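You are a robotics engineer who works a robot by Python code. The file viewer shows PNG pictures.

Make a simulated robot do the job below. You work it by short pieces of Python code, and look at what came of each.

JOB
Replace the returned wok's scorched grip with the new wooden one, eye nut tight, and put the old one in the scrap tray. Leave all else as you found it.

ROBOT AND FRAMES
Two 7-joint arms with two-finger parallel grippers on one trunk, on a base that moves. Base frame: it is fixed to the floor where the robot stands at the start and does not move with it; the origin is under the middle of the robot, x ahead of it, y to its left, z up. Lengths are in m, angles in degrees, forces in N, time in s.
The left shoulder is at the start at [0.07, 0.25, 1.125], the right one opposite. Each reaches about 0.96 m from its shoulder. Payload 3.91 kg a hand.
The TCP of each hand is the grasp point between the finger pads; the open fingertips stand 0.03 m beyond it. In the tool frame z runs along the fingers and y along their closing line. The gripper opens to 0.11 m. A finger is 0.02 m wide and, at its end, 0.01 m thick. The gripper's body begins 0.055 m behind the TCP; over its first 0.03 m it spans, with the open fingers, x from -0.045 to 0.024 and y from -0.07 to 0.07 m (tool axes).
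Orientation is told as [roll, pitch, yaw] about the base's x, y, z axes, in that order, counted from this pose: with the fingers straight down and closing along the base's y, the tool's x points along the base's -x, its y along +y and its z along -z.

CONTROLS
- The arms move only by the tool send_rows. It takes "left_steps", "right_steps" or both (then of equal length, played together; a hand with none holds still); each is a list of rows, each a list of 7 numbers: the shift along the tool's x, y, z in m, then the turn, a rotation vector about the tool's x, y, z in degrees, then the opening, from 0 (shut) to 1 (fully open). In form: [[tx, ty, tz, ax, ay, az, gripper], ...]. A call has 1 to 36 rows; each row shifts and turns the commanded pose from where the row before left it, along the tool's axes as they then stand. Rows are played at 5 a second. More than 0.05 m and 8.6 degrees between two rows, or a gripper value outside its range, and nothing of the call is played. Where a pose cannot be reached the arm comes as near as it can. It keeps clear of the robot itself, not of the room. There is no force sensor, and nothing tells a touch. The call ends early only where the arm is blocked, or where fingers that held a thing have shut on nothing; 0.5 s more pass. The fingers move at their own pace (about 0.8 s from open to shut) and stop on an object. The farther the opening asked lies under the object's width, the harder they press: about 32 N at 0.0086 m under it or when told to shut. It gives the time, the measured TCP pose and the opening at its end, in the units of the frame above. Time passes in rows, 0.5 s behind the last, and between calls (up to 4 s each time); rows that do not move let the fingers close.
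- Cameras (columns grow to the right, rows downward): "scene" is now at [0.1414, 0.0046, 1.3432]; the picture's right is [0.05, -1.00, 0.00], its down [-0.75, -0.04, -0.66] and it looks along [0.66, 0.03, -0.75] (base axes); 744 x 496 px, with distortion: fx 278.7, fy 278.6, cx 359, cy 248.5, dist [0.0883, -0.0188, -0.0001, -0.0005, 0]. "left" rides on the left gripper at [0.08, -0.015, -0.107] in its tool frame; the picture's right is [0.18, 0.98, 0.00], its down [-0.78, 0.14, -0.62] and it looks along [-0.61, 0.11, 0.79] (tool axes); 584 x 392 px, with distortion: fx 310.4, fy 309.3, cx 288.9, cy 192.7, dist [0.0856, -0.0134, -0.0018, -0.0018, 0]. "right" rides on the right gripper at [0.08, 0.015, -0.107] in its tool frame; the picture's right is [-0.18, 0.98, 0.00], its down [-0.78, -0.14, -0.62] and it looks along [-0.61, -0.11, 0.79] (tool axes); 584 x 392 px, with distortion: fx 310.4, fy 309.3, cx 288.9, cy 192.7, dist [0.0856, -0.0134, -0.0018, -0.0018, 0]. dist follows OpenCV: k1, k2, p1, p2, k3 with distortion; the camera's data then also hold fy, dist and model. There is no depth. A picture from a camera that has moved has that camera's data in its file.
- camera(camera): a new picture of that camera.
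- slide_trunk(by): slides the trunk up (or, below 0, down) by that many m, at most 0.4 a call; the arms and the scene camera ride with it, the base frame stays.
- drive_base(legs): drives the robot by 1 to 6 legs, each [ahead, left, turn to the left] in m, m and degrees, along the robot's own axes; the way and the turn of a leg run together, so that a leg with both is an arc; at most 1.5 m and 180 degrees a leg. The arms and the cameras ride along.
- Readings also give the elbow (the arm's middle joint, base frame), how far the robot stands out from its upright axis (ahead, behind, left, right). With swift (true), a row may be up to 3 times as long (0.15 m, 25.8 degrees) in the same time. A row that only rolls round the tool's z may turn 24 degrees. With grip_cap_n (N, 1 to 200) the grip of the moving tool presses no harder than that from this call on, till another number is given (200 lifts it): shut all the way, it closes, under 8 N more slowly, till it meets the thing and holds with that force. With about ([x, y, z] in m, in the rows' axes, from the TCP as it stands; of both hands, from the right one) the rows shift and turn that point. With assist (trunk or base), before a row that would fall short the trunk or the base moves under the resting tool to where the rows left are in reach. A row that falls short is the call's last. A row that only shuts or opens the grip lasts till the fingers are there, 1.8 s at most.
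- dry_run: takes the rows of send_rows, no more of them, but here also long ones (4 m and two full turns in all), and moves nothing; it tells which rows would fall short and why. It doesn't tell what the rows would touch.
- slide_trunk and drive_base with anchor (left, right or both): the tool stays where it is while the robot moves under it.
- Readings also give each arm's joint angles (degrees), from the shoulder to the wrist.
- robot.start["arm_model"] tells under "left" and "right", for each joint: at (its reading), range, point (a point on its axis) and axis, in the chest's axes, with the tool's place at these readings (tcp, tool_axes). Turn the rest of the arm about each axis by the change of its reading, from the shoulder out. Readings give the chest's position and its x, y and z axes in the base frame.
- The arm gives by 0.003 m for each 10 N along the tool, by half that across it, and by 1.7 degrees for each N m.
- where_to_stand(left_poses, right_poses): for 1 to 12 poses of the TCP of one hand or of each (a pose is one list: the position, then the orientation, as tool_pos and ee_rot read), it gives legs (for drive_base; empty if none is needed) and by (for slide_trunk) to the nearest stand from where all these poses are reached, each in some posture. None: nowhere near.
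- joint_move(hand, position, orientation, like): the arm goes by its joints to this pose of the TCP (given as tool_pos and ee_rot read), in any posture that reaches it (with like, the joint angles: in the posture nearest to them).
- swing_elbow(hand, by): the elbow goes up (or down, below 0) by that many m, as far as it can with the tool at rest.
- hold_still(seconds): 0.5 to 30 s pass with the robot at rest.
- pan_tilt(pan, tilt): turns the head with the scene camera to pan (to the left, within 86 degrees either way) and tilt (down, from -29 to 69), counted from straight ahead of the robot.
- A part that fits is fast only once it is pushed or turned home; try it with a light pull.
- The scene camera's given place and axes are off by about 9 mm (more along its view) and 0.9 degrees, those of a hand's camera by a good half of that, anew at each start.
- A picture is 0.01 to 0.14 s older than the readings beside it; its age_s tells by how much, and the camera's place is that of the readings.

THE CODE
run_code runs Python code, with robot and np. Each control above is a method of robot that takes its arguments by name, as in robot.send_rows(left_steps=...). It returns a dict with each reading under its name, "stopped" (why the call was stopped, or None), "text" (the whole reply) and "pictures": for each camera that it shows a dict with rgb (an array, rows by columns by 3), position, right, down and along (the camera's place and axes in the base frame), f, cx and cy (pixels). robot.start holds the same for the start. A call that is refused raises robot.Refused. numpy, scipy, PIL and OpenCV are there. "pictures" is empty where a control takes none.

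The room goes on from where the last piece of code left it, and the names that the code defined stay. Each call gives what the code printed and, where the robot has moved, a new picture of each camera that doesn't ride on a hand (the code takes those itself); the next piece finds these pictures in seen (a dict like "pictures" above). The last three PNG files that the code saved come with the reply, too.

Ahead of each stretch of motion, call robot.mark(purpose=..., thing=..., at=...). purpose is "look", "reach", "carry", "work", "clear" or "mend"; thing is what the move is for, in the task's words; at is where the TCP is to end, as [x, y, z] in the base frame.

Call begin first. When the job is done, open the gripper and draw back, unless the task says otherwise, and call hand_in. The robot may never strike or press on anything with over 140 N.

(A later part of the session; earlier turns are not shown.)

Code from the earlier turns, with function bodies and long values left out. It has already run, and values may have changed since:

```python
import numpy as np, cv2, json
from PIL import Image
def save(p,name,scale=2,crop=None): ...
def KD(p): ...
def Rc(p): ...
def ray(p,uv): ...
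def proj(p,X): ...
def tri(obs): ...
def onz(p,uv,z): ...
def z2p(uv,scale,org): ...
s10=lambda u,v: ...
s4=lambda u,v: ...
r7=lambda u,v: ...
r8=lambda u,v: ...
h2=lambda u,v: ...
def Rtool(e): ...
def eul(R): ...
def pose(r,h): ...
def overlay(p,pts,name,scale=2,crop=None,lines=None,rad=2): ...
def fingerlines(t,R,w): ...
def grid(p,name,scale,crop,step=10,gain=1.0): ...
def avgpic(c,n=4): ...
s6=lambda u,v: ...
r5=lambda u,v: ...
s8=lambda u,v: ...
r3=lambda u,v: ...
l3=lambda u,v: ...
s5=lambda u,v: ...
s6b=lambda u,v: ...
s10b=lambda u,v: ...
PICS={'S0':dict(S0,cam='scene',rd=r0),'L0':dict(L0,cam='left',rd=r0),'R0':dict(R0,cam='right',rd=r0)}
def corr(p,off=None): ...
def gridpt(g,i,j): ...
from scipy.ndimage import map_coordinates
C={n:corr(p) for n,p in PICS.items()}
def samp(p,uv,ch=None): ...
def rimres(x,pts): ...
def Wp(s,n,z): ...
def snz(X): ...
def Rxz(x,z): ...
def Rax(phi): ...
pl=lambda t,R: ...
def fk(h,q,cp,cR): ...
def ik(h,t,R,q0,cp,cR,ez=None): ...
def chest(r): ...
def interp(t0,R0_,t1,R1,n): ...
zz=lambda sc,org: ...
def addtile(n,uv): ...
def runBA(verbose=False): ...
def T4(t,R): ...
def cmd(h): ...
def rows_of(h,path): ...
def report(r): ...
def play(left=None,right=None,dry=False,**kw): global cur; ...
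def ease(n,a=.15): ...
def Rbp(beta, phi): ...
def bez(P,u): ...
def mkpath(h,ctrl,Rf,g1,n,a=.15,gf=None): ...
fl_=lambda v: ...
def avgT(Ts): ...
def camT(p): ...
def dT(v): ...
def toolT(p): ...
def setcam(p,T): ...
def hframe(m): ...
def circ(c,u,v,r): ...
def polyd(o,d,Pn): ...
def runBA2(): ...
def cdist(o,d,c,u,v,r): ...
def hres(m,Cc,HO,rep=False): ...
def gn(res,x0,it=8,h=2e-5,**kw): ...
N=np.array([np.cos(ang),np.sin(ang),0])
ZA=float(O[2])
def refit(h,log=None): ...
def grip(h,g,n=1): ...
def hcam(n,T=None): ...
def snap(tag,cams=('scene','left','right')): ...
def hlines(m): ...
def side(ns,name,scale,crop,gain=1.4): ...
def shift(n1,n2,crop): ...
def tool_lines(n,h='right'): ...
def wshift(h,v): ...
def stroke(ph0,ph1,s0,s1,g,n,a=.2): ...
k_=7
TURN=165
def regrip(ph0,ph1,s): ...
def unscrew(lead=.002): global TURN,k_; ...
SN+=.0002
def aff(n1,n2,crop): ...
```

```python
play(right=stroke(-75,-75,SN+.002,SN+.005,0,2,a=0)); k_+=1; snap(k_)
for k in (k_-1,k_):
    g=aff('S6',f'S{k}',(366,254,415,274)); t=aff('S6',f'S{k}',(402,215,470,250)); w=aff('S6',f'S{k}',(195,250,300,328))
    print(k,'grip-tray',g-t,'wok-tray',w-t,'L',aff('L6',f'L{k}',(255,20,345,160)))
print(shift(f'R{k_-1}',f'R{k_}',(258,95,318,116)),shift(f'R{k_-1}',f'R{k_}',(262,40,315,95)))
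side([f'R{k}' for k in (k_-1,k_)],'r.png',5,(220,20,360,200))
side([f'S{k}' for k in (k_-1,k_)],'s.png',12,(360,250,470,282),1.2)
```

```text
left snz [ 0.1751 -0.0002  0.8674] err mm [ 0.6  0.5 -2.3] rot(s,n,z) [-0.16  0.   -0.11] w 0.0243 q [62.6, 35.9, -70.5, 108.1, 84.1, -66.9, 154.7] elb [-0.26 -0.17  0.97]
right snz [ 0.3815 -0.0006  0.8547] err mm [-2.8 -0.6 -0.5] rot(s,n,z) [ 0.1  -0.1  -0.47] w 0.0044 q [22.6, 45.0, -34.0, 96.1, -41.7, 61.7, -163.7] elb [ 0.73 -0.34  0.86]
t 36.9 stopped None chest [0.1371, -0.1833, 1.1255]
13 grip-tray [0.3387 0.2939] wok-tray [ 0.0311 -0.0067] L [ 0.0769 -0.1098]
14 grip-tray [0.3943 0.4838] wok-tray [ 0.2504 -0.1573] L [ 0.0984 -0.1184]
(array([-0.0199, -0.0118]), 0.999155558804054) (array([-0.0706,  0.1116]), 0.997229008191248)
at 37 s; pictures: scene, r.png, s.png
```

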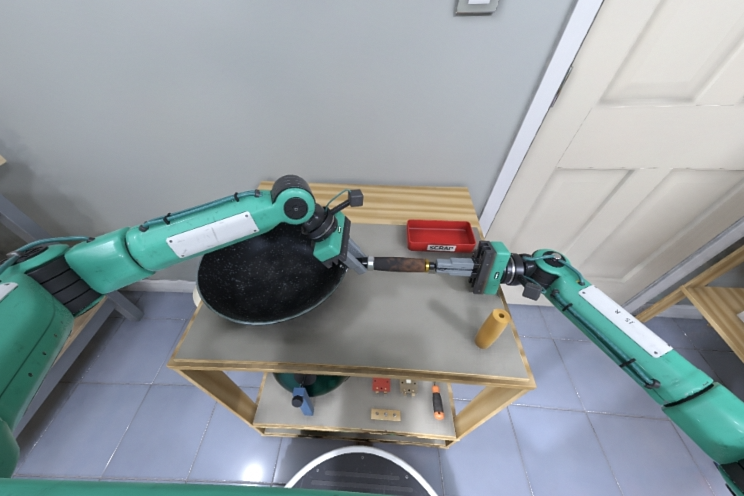

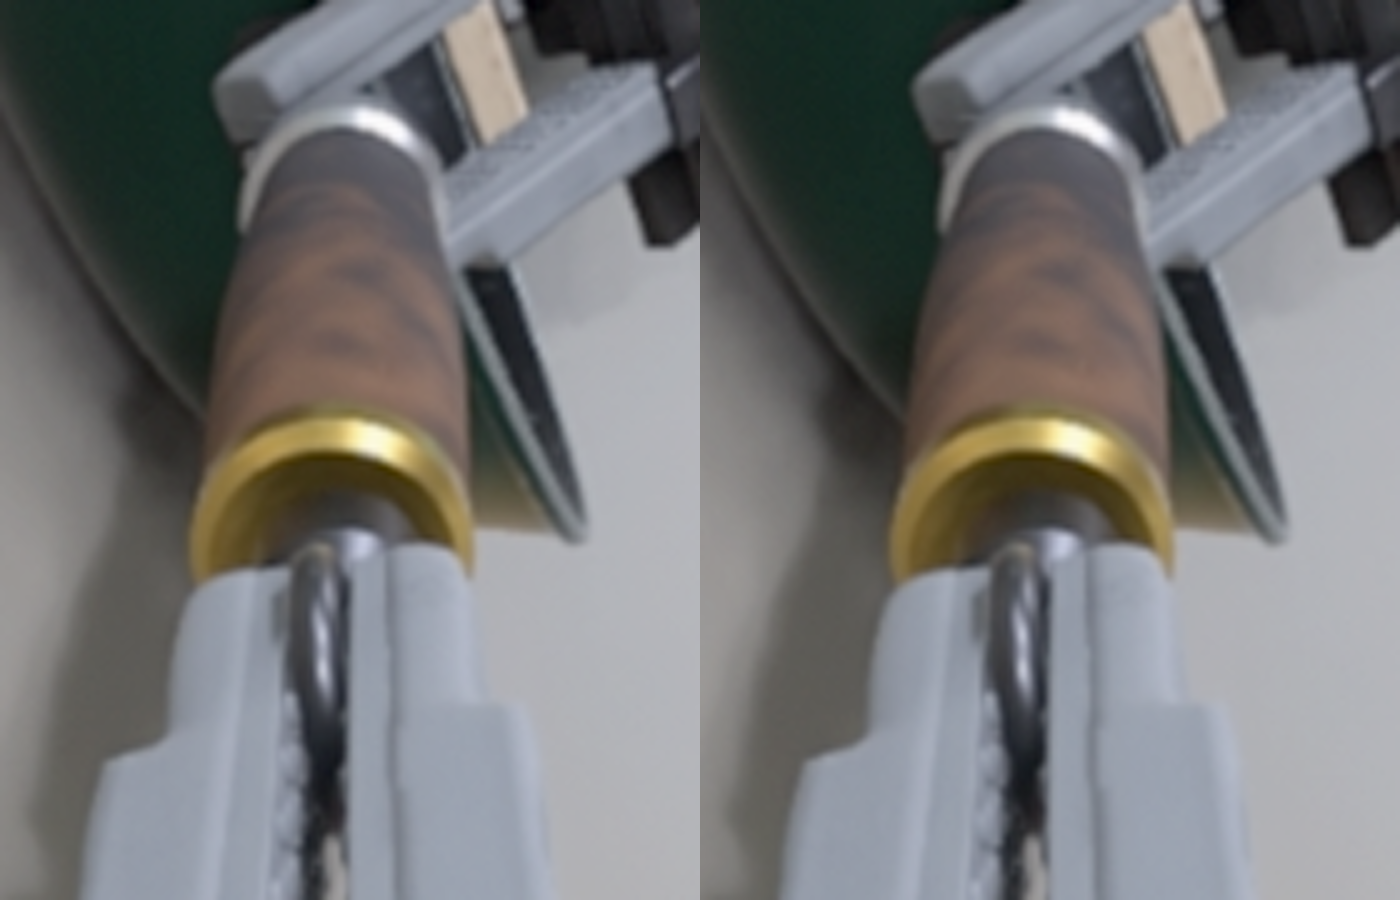

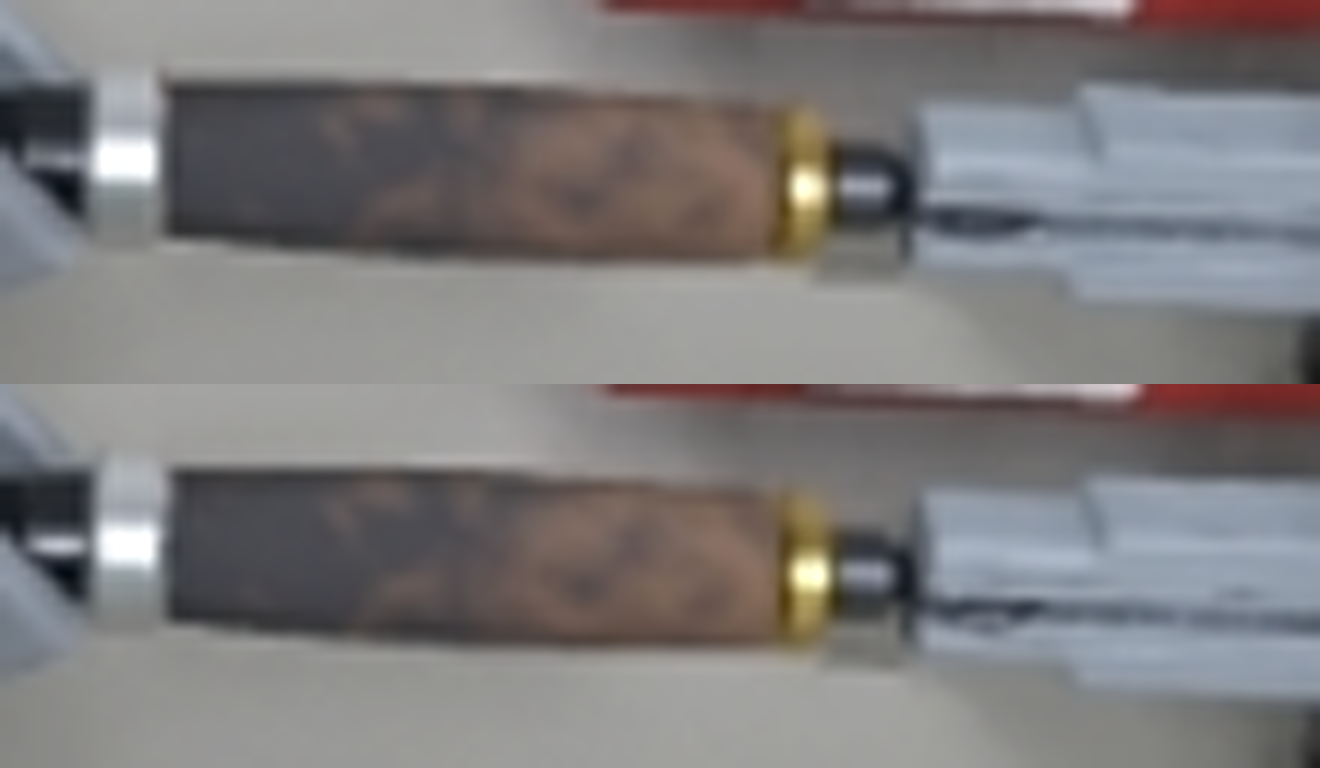

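```python
wshift('right',-N*.0009)
def unscrew(lead=.003):
    global k_,TURN
    play(right=regrip(-75,105,SN)); k_+=1; snap(k_); a=k_
    play(right=stroke(105,-75,SN,SN+lead,0,12)); k_+=1; snap(k_); b=k_; TURN+=180
    side([f'R{a}',f'R{b}'],'r.png',4,(220,50,360,200))
    side(['S6',f'S{a}',f'S{b}'],'s.png',10,(360,250,470,282),1.2)
    da=aff('R8',f'R{a}',(258,95,318,116)); db=aff('R9',f'R{b}',(258,95,318,116))
    print(TURN,'at grip',da,'at end',db,'extra travel px',da[1]-db[1]); return da[1]-db[1]
SN+=.0006
unscrew()
```

```text
left snz [0.1749 0.0007 0.8671] err mm [ 0.4  1.4 -2.6] rot(s,n,z) [-0.25 -0.   -0.07] w 0.0243 q [62.5, 36.0, -70.5, 108.0, 84.0, -66.8, 155.0] elb [-0.26 -0.17  0.97]
right snz [ 0.3799 -0.0011  0.8544] err mm [-0.  -1.1 -0.8] rot(s,n,z) [-0.4  0.  -0.2] w 0.0042 q [49.7, 56.8, -75.8, 95.9, -9.8, 52.0, -7.3] elb [ 0.78 -0.28  0.98]
t 40.2 stopped None chest [0.1374, -0.1838, 1.1257]
left snz [ 0.1769 -0.0001  0.8693] err mm [ 2.4  0.6 -0.4] rot(s,n,z) [-0.16 -0.   -0.01] w 0.0243 q [62.6, 35.9, -70.5, 108.0, 83.9, -66.8, 155.0] elb [-0.26 -0.17  0.97]
right snz [ 0.3812 -0.0013  0.8546] err mm [-1.7 -1.3 -0.6] rot(s,n,z) [0.6 0.  0.1] w 0.004 q [23.3, 45.0, -34.7, 95.6, -41.2, 62.1, -164.5] elb [ 0.73 -0.34  0.86]
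t 43.1 stopped None chest [0.1372, -0.1833, 1.1252]
885 at grip [ 0.2838 -0.1832] at end [ 0.1384 -0.7385] extra travel px 0.5552597045898438
at 43 s; pictures: scene, r.png, s.png
```

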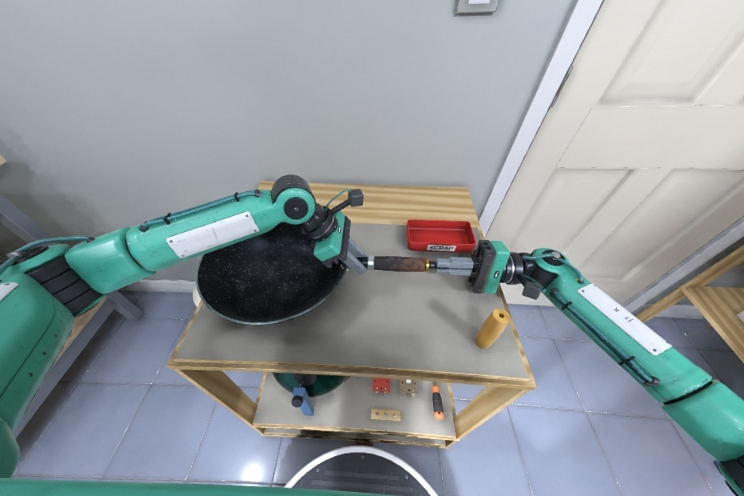

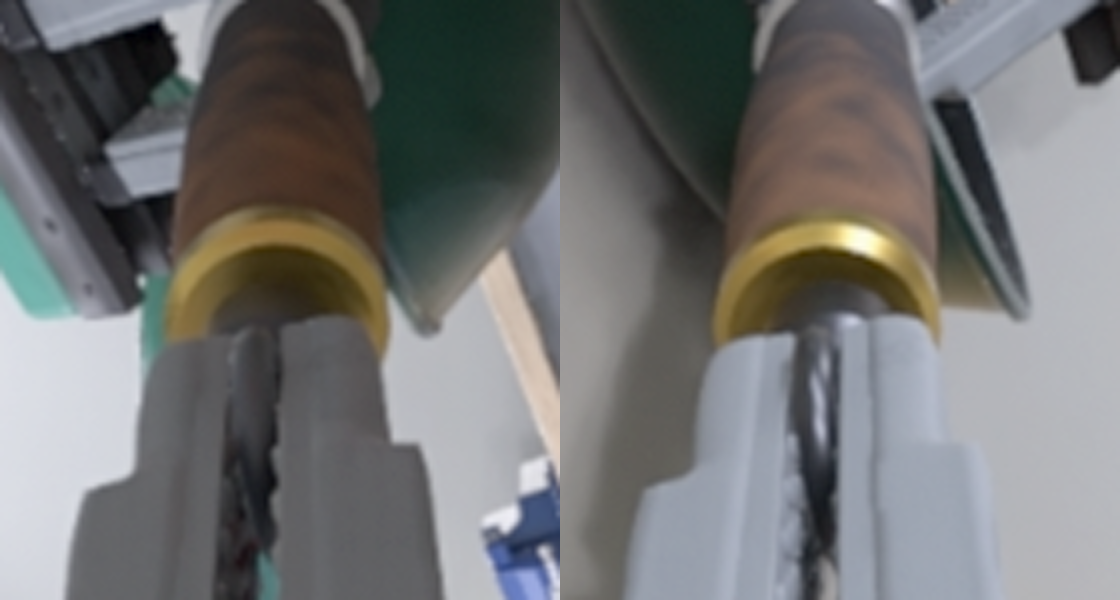

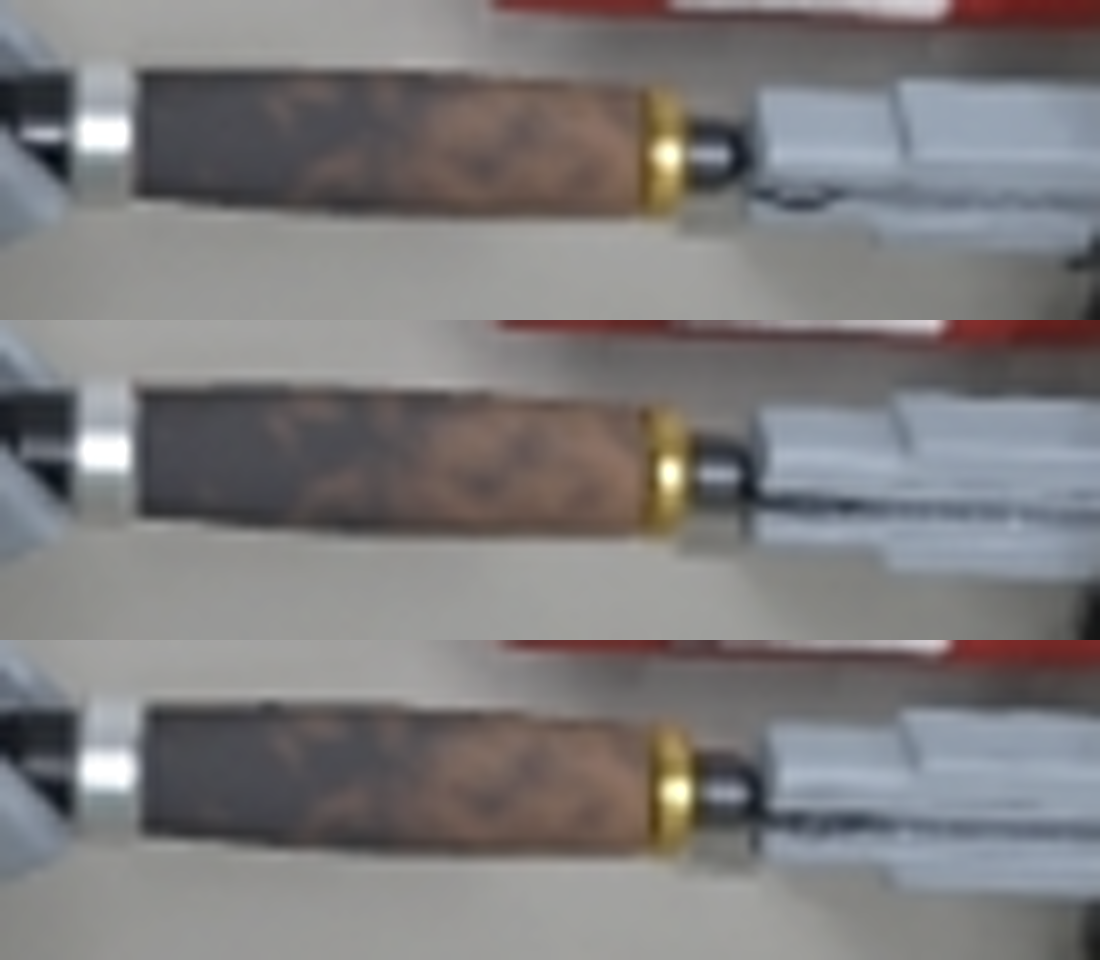

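```python
print(aff('R8',f'R{k_-1}',(262,40,315,95)),aff('R9',f'R{k_}',(262,40,315,95)))
def prof(n,ref='S6'):
    d=aff(ref,n,(364,254,415,274)); p=C[ref]
    ss=np.arange(.315,.36,.00025); rows=[]
    for off in np.arange(-.02,.02,.00025):
        uv=proj(p,np.array([Wp(s,off*.78,ZA+off*.63) for s in ss]))+d
        rows.append(np.stack([map_coordinates(PICS[n]['rgb'][...,c].astype(float),[uv[:,1],uv[:,0]],order=1) for c in range(3)],1))
    return np.array(rows)[::-1].astype(np.uint8)
ims=[prof(n) for n in ['S4','S6']+[f'S{k}' for k in range(7,k_+1)]]
im=np.concatenate([np.concatenate(ims[i:i+4],0) for i in range(0,12,4)],1)
Image.fromarray(cv2.resize(im,None,fx=2,fy=2)).save('s.png')
```

```text
[0.2063 0.4257] [ 0.2078 -0.1753]
at 43 s; pictures: s.png
```

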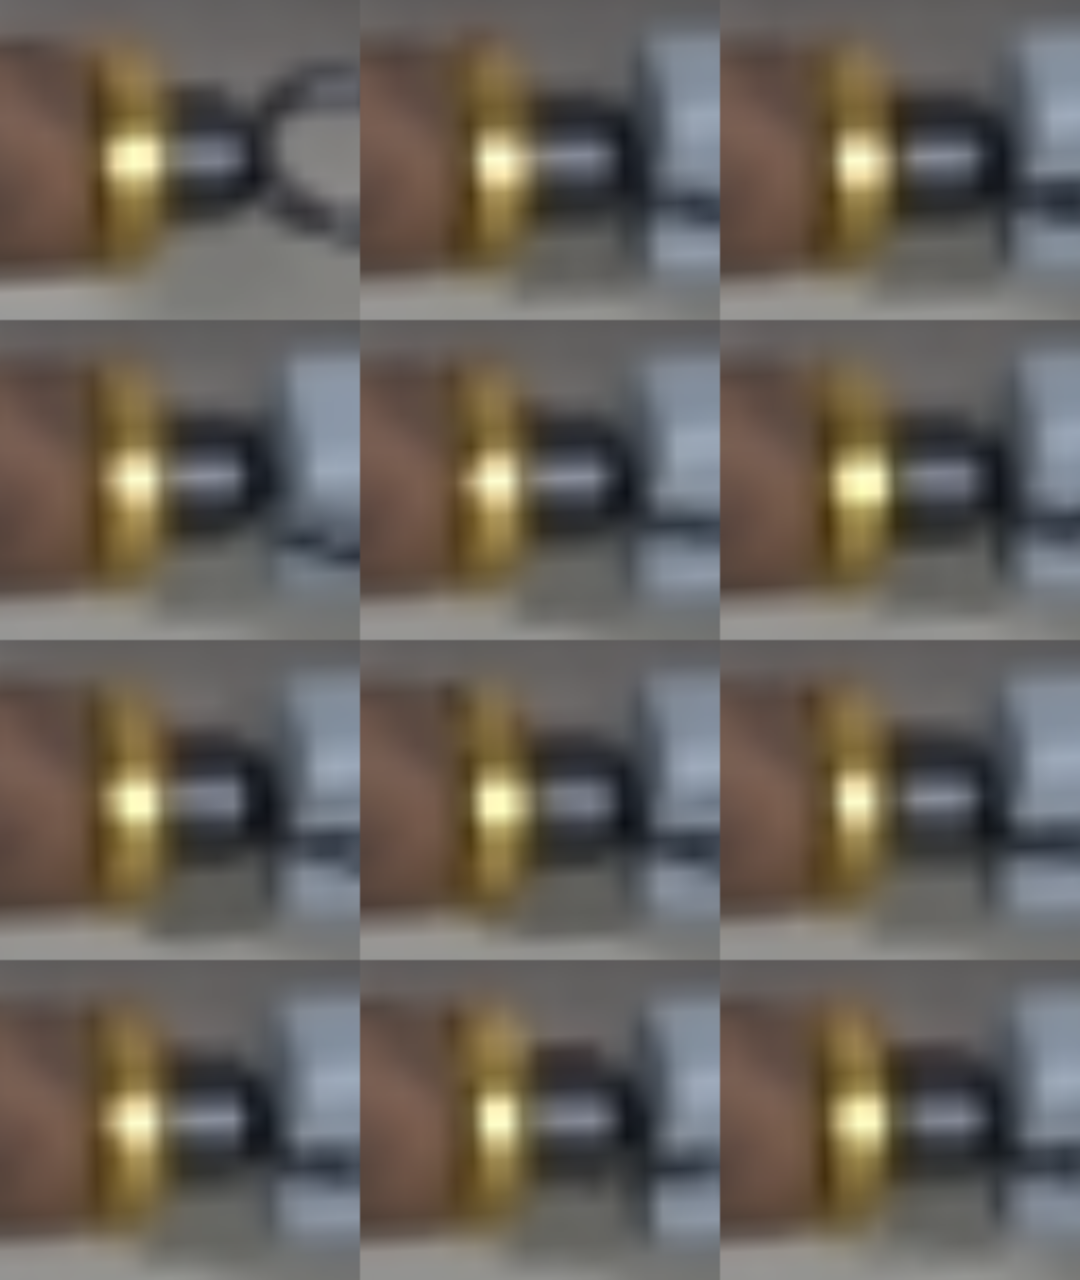

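```python
SN+=.0007
unscrew()
```

```text
left snz [ 0.1765 -0.      0.8695] err mm [ 2.   0.7 -0.2] rot(s,n,z) [-0.16 -0.   -0.01] w 0.0243 q [62.5, 36.0, -70.5, 108.0, 83.9, -66.7, 154.9] elb [-0.26 -0.17  0.98]
right snz [ 0.3811 -0.0004  0.8544] err mm [ 0.5 -0.4 -0.8] rot(s,n,z) [ 0.2  -0.1   0.23] w 0.0042 q [49.2, 56.7, -75.1, 95.6, -10.5, 52.6, -7.1] elb [ 0.78 -0.28  0.97]
t 46.4 stopped None chest [0.1377, -0.1842, 1.1241]
left snz [ 0.1767 -0.0001  0.8695] err mm [ 2.2  0.6 -0.2] rot(s,n,z) [-0.16  0.   -0.11] w 0.0243 q [62.5, 35.9, -70.5, 108.0, 83.9, -66.7, 154.8] elb [-0.26 -0.17  0.97]
right snz [ 0.3805 -0.0001  0.8555] err mm [-3.1 -0.1  0.3] rot(s,n,z) [ 0.4 -0.  -0. ] w 0.0041 q [22.9, 44.9, -34.4, 95.6, -41.4, 62.1, -164.4] elb [ 0.74 -0.34  0.86]
t 49.3 stopped None chest [0.1376, -0.1839, 1.1245]
1065 at grip [ 0.0058 -1.4597] at end [-0.0714 -1.7238] extra travel px 0.26410675048828125
at 49 s; pictures: scene, r.png, s.png
```

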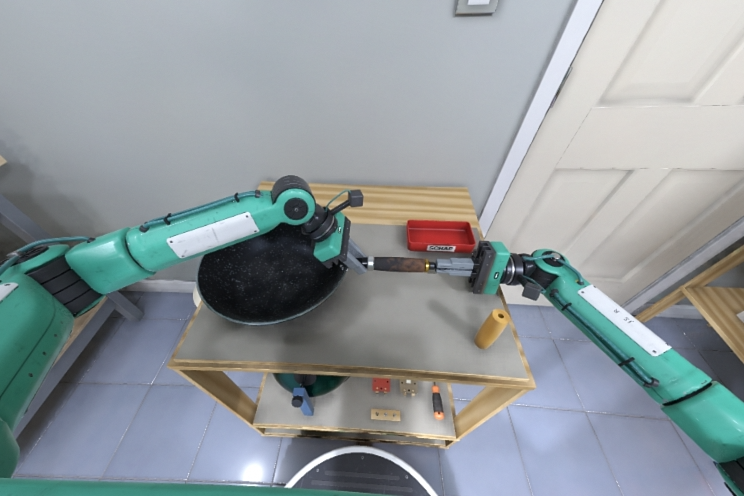

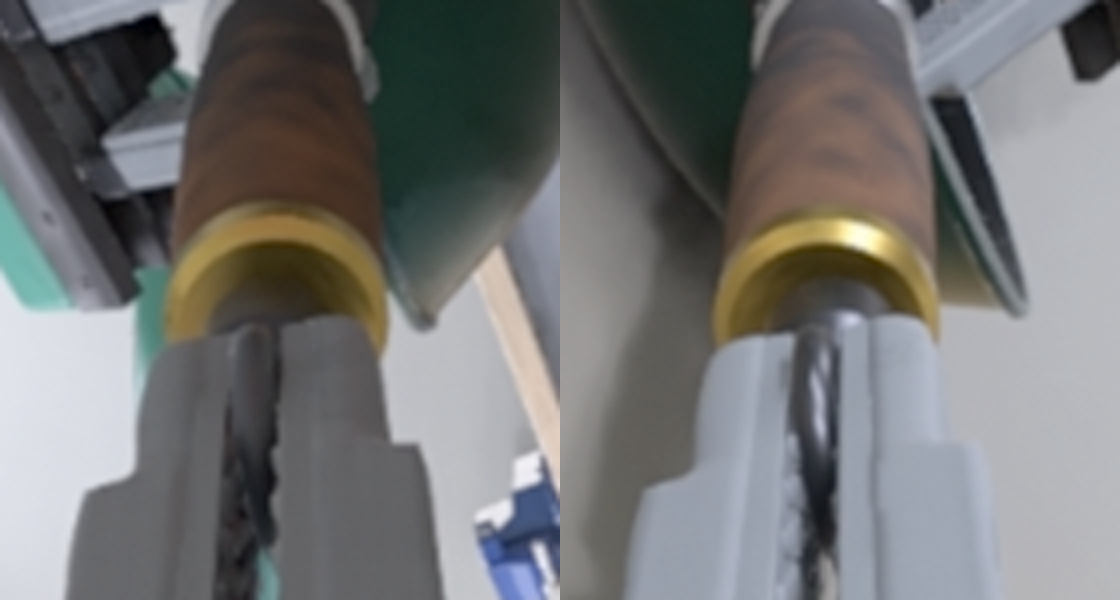

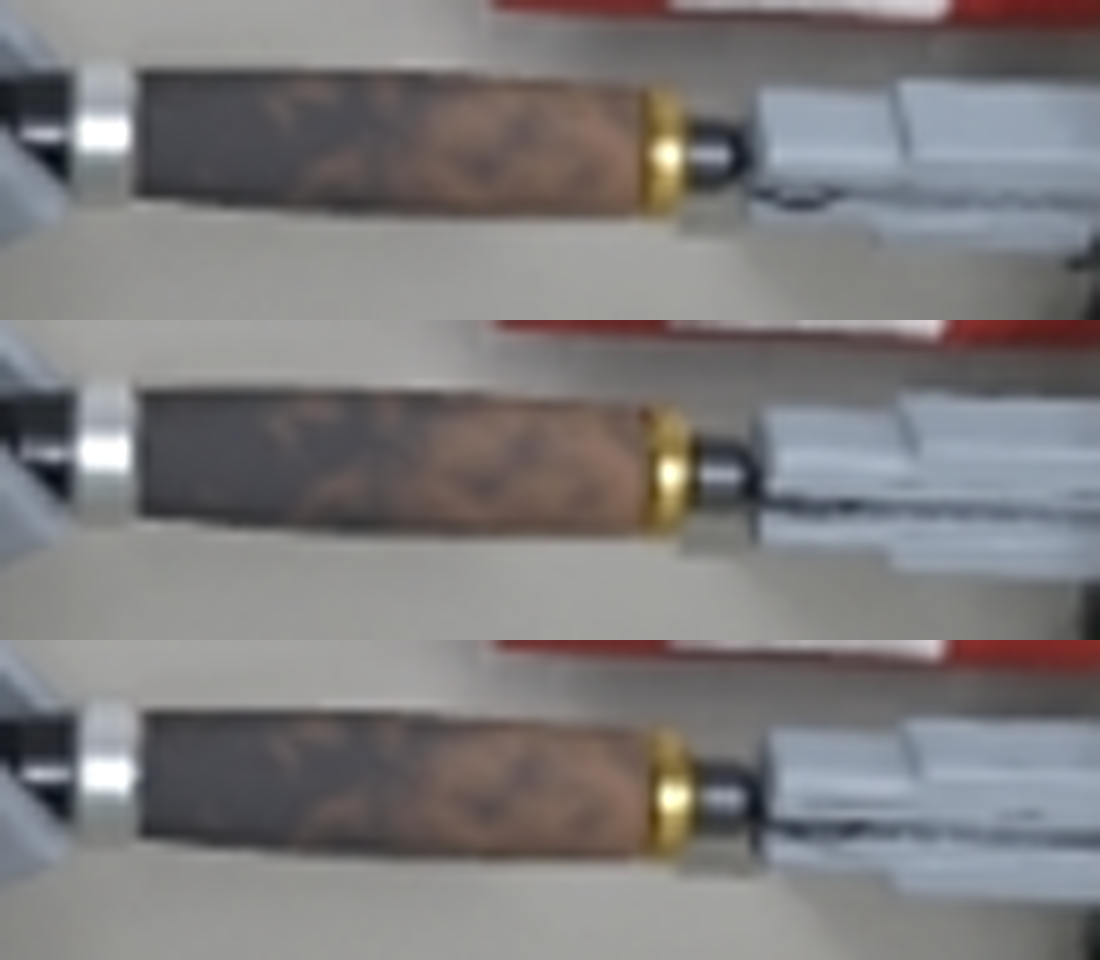

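```python
SN+=.0005
unscrew()
```

```text
left snz [0.1765 0.0001 0.8696] err mm [ 2.   0.8 -0.1] rot(s,n,z) [-0.16 -0.   -0.01] w 0.0243 q [62.5, 36.0, -70.5, 108.1, 84.0, -66.7, 154.9] elb [-0.26 -0.17  0.98]
right snz [0.3801 0.0001 0.8558] err mm [-1.   0.1  0.6] rot(s,n,z) [-0.1 -0.   0. ] w 0.004 q [50.3, 56.9, -76.5, 95.7, -9.5, 52.4, -7.4] elb [ 0.78 -0.28  0.98]
t 52.6 stopped None chest [0.1373, -0.1842, 1.1225]
left snz [ 0.1769 -0.0004  0.8694] err mm [ 2.4  0.3 -0.3] rot(s,n,z) [-0.08 -0.1  -0.06] w 0.0243 q [62.5, 35.9, -70.6, 108.0, 83.9, -66.7, 154.8] elb [-0.26 -0.17  0.98]
right snz [ 0.3818 -0.0008  0.8554] err mm [-2.3 -0.8  0.2] rot(s,n,z) [ 0.4 -0.  -0.2] w 0.0041 q [22.7, 45.1, -34.3, 95.8, -41.3, 62.0, -164.6] elb [ 0.73 -0.34  0.86]
t 55.5 stopped None chest [0.136, -0.1825, 1.1246]
1245 at grip [ 0.2114 -0.9296] at end [ 0.0482 -1.1527] extra travel px 0.22313690185546875
at 55 s; pictures: scene, r.png, s.png
```

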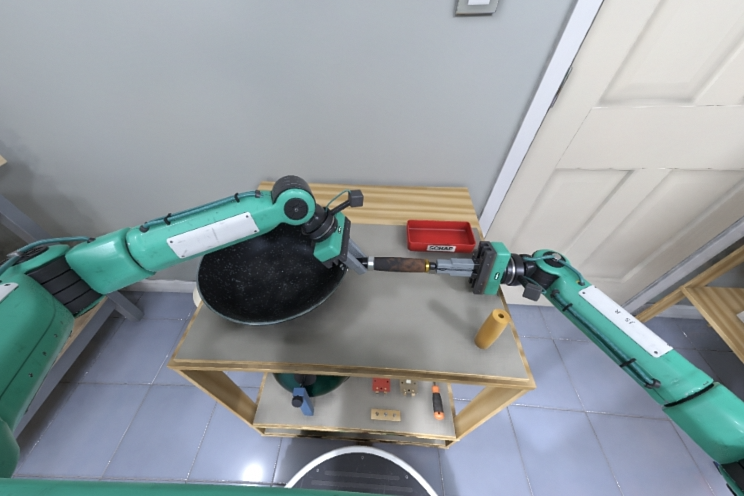

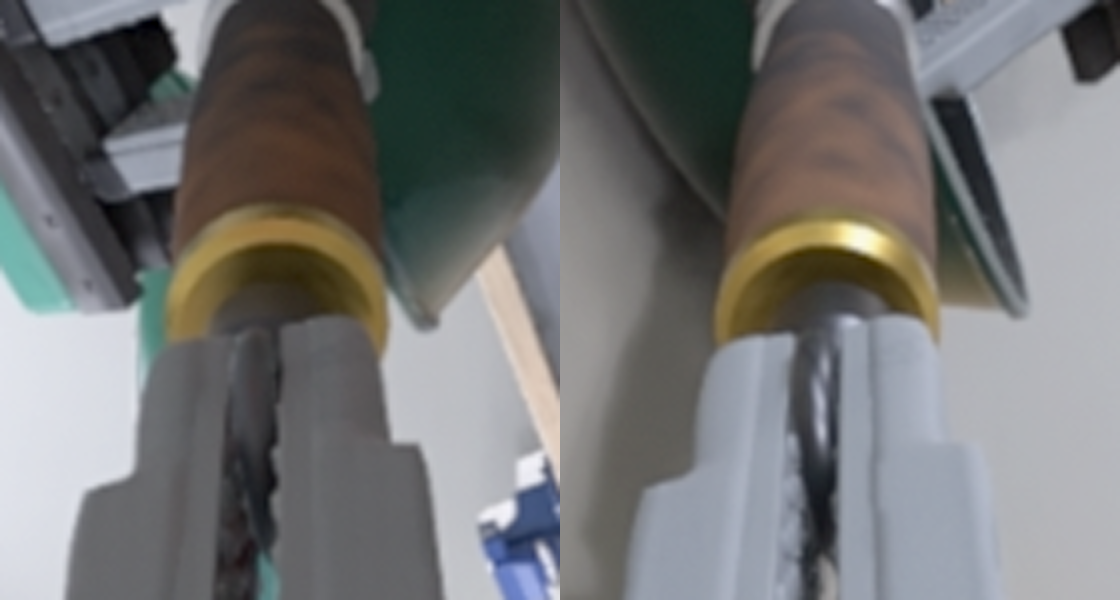

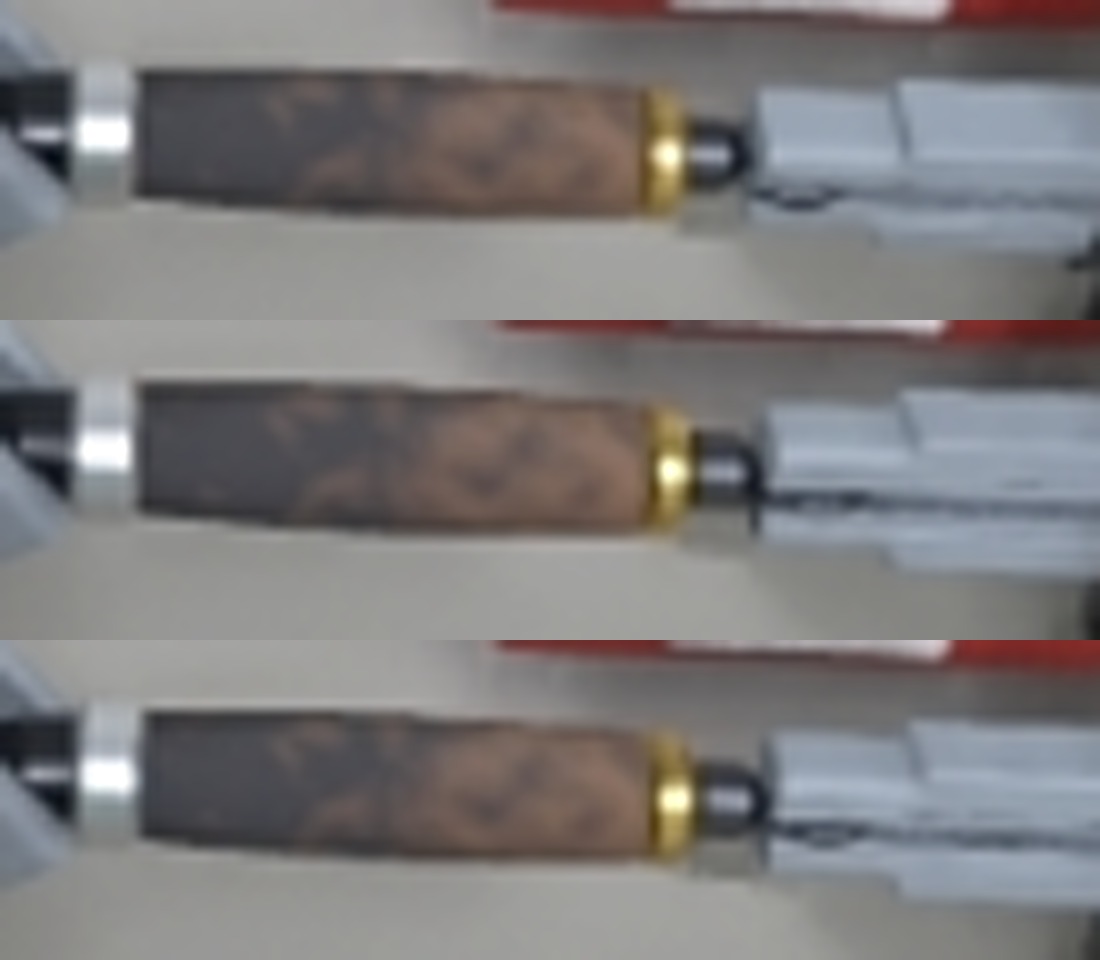

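```python
for i in range(3):
    SN+=.0005
    if unscrew()>.7: break
```

```text
left snz [0.1764 0.0001 0.8696] err mm [ 1.9  0.8 -0.1] rot(s,n,z) [-0.16  0.1   0.19] w 0.0243 q [62.5, 36.0, -70.5, 108.0, 83.9, -66.6, 154.9] elb [-0.26 -0.17  0.98]
right snz [ 0.382  -0.0014  0.8555] err mm [ 0.4 -1.4  0.3] rot(s,n,z) [-0.1   0.1  -0.13] w 0.0041 q [49.8, 57.1, -76.0, 95.8, -9.6, 52.4, -7.5] elb [ 0.78 -0.29  0.98]
t 58.8 stopped None chest [0.1363, -0.183, 1.1246]
left snz [ 0.1766 -0.0005  0.8696] err mm [ 2.1  0.2 -0.1] rot(s,n,z) [-0.25 -0.    0.03] w 0.0243 q [62.5, 36.0, -70.5, 108.0, 84.0, -66.7, 154.9] elb [-0.26 -0.16  0.97]
right snz [ 0.3828 -0.0005  0.8534] err mm [-1.8 -0.5 -1.8] rot(s,n,z) [ 0.1 -0.  -0.1] w 0.0039 q [22.8, 44.7, -33.9, 95.4, -41.6, 62.7, -164.0] elb [ 0.73 -0.34  0.86]
t 61.6 stopped None chest [0.1359, -0.1826, 1.1244]
1425 at grip [ 0.5337 -3.093 ] at end [-0.2958 -3.8493] extra travel px 0.7563247680664062
at 62 s; pictures: scene, r.png, s.png
```

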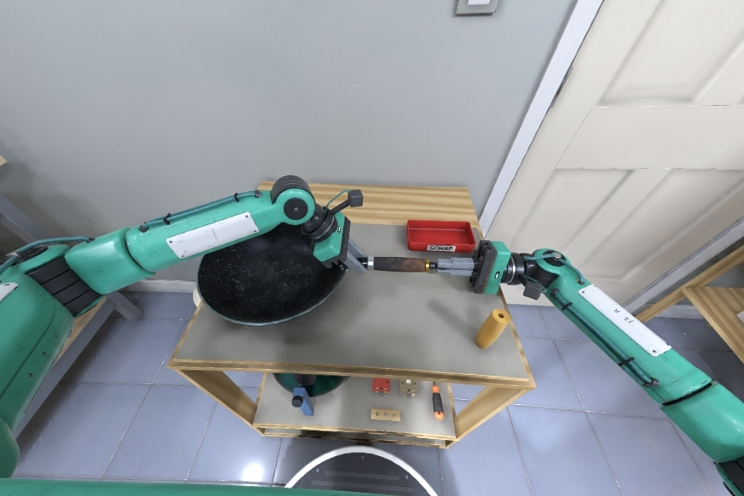

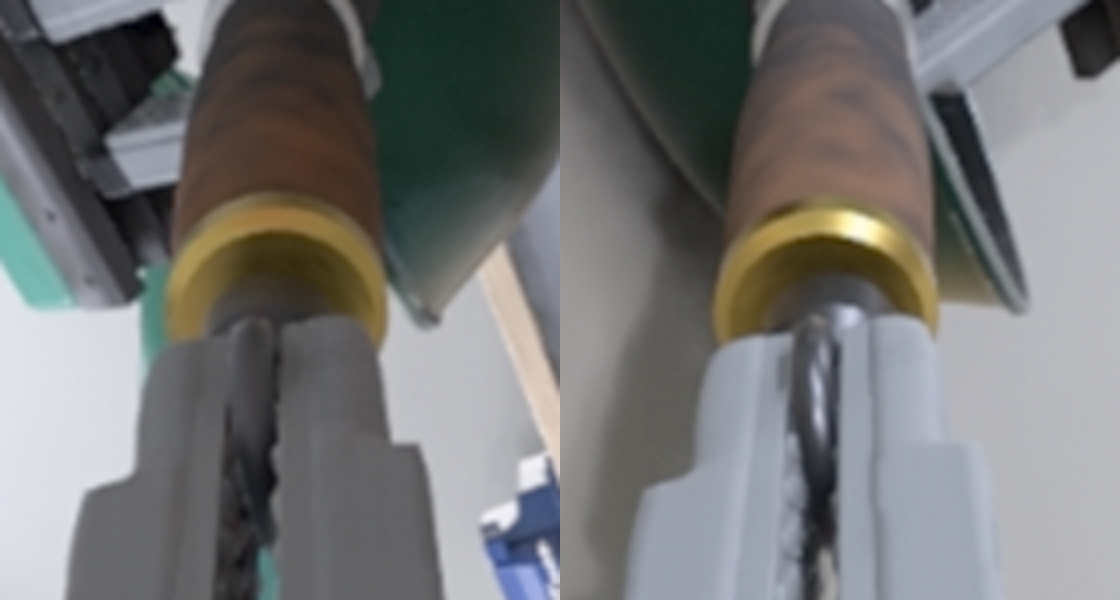

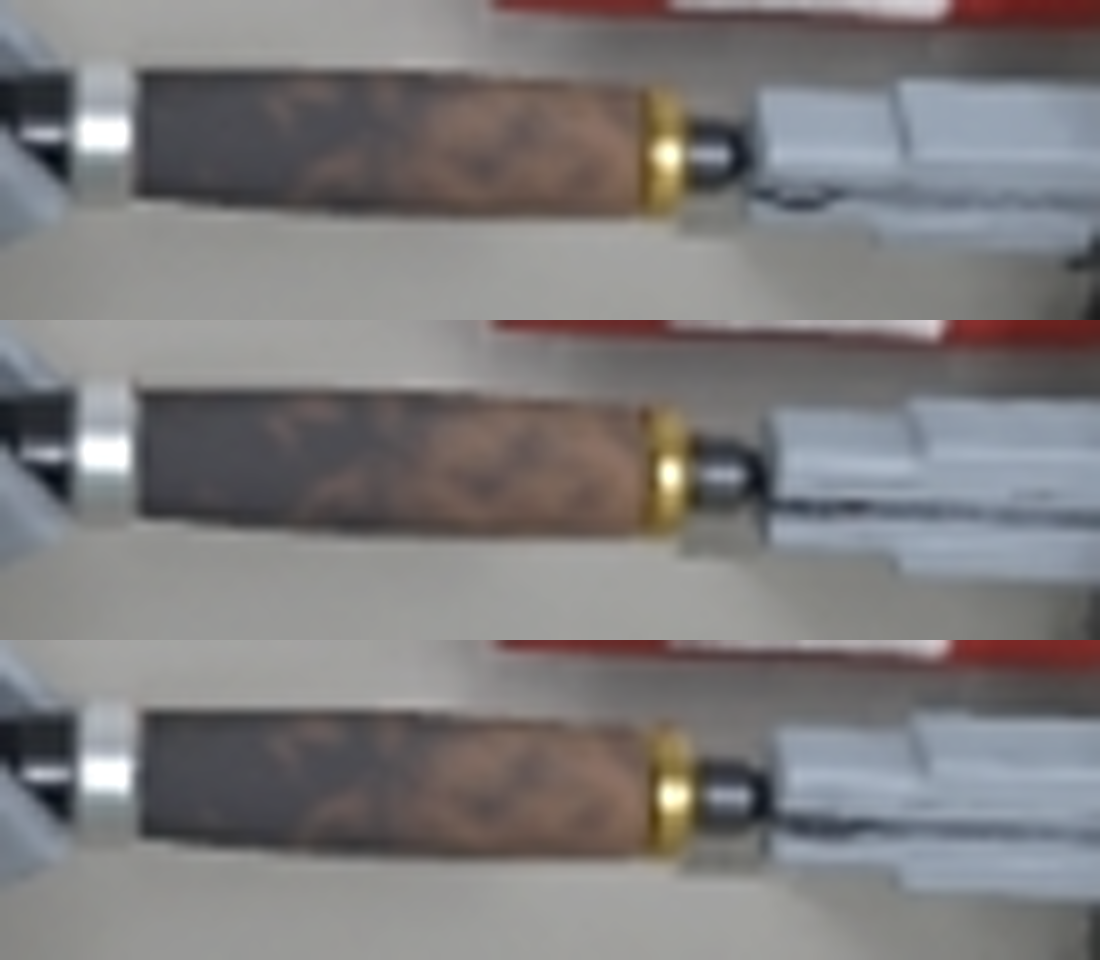

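```python
for k in range(15,k_+1,2):
    a,b=k,k+1
    print(k,'grip',aff(f'S{a}',f'S{b}',(366,254,415,274)),'tray',aff(f'S{a}',f'S{b}',(402,215,470,250)),'collar',aff(f'S{a}',f'S{b}',(430,260,440,271)),'Rgrip',aff('R8',f'R{a}',(262,40,315,95))-aff('R9',f'R{b}',(262,40,315,95)),'L',aff('L6',f'L{b}',(255,20,345,90)))
side([f'R{k}' for k in (19,20,21,22)],'r.png',6,(255,90,320,190))
```

```text
15 grip [ 0.4851 -0.1869] tray [ 0.0775 -0.1091] collar [ 0.6746 -0.3072] Rgrip [-0.0015  0.6011] L [ 0.083  -0.6775]
17 grip [0.3305 0.2805] tray [-0.1441  0.0943] collar [0.4246 0.3145] Rgrip [ 0.1163 -0.1734] L [ 0.1388 -0.7512]
19 grip [0.486  0.7568] tray [0.084  0.3555] collar [0.5843 0.9268] Rgrip [ 0.1151 -0.1746] L [ 0.1812 -0.9072]
21 grip [0.2448 0.1333] tray [ 0.0266 -0.0447] collar [ 0.3673 -0.0992] Rgrip [0.6798 0.1603] L [ 0.0399 -1.0129]
at 62 s; pictures: r.png
```

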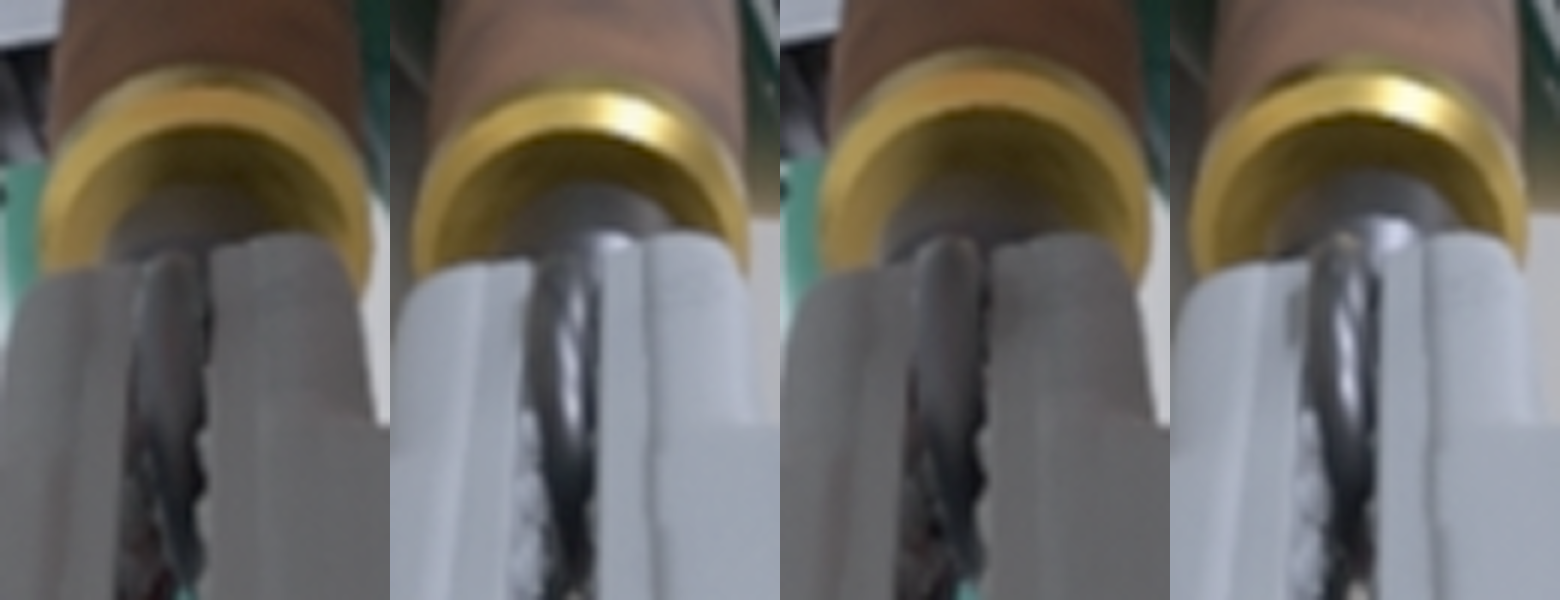

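```python
for i in range(3):
    SN+=.0004
    ex=unscrew()
    dc=aff(f'S{k_-1}',f'S{k_}',(430,260,440,271))[0]-aff(f'S{k_-1}',f'S{k_}',(366,254,415,274))[0]; print('collar-grip',dc)
    if ex>.9 or dc>.45: break
```

```text
left snz [0.1764 0.     0.8697] err mm [ 1.9  0.7 -0. ] rot(s,n,z) [-0.16 -0.    0.09] w 0.0243 q [62.5, 36.0, -70.5, 108.1, 83.9, -66.6, 155.0] elb [-0.26 -0.16  0.98]
right snz [ 0.3828 -0.0006  0.8539] err mm [ 0.8 -0.6 -1.3] rot(s,n,z) [-0.1  -0.1  -0.17] w 0.0039 q [49.1, 56.9, -75.0, 95.6, -10.4, 52.5, -7.0] elb [ 0.78 -0.29  0.98]
t 65.1 stopped None chest [0.1372, -0.1829, 1.1241]
left snz [ 0.1764 -0.0003  0.8696] err mm [ 1.9  0.4 -0.1] rot(s,n,z) [-0.25 -0.    0.13] w 0.0243 q [62.5, 36.0, -70.5, 108.0, 84.0, -66.8, 155.0] elb [-0.26 -0.16  0.98]
right snz [ 0.3846 -0.0013  0.8538] err mm [-0.4 -1.3 -1.4] rot(s,n,z) [ 0.   -0.1   0.03] w 0.0039 q [23.2, 45.5, -34.8, 95.5, -40.8, 62.2, -164.5] elb [ 0.73 -0.34  0.87]
t 68.0 stopped None chest [0.137, -0.1827, 1.1237]
1605 at grip [ 0.7344 -2.2612] at end [ 0.2146 -3.5625] extra travel px 1.3013076782226562
collar-grip 1.192138671875
at 68 s; pictures: scene, r.png, s.png
```

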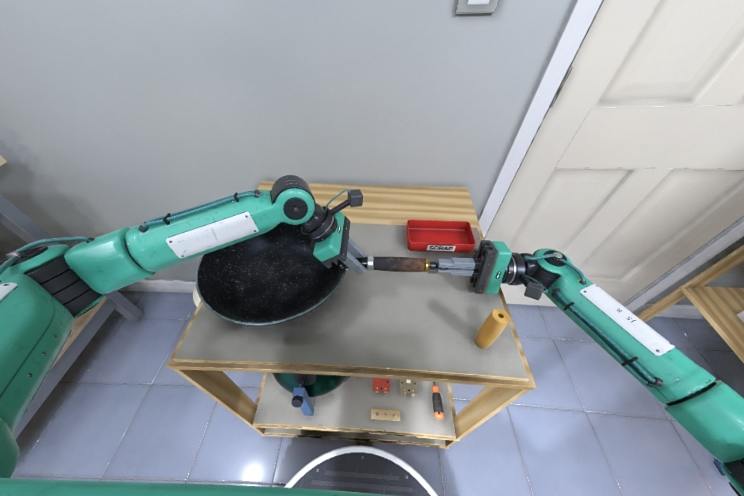

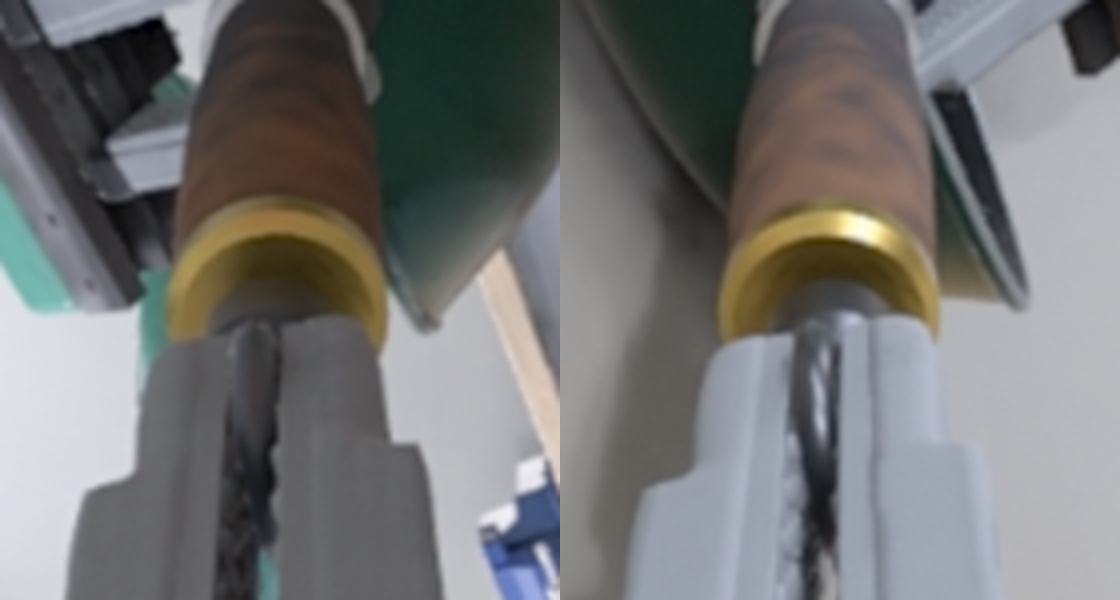

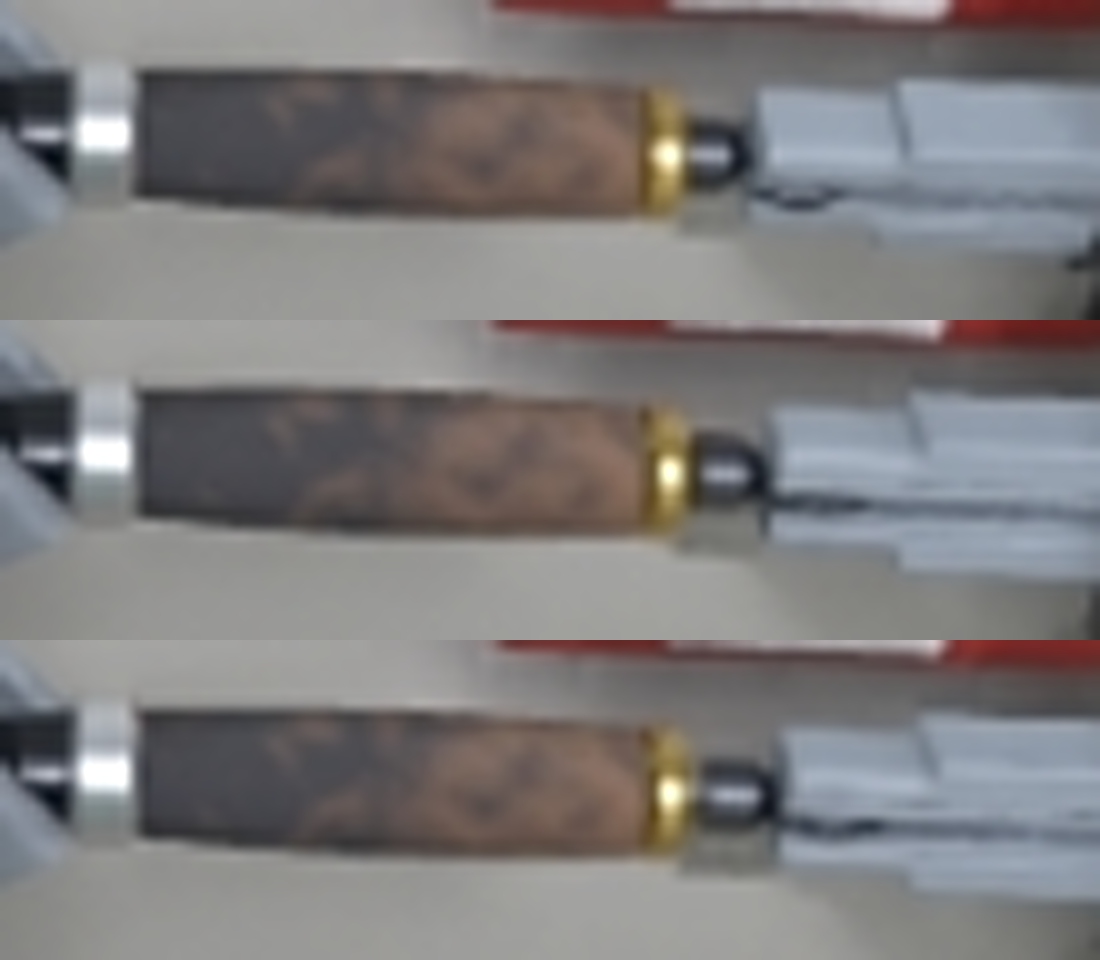

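```python
KFREE=k_; print(SN,k_)
robot.mark(purpose='carry',thing='eye nut',at=fl_(Wp(.33,-.115,.815)))
play(right=stroke(-75,-75,SN+.003,SN+.028,0,5,a=.4)); k_+=1; snap(k_)
grid(C[f'R{k_}'],'r.png',6,(220,20,360,200),gain=1.3)
grid(C[f'S{k_}'],'s.png',14,(400,245,490,290),gain=1.2)
```

```text
0.382 24
left snz [ 0.175  -0.      0.8691] err mm [ 0.5  0.7 -0.6] rot(s,n,z) [-0.25 -0.    0.13] w 0.0243 q [62.5, 36.0, -70.5, 108.0, 83.9, -66.7, 155.0] elb [-0.26 -0.16  0.98]
right snz [ 0.4111 -0.0013  0.8551] err mm [ 1.1 -1.3 -0.1] rot(s,n,z) [-0.1  -0.19  0.05] w 0.0039 q [22.3, 47.1, -33.0, 94.3, -39.2, 64.9, -165.3] elb [ 0.74 -0.35  0.87]
t 69.3 stopped None chest [0.137, -0.1827, 1.1237]
at 69 s; pictures: scene, r.png, s.png
```

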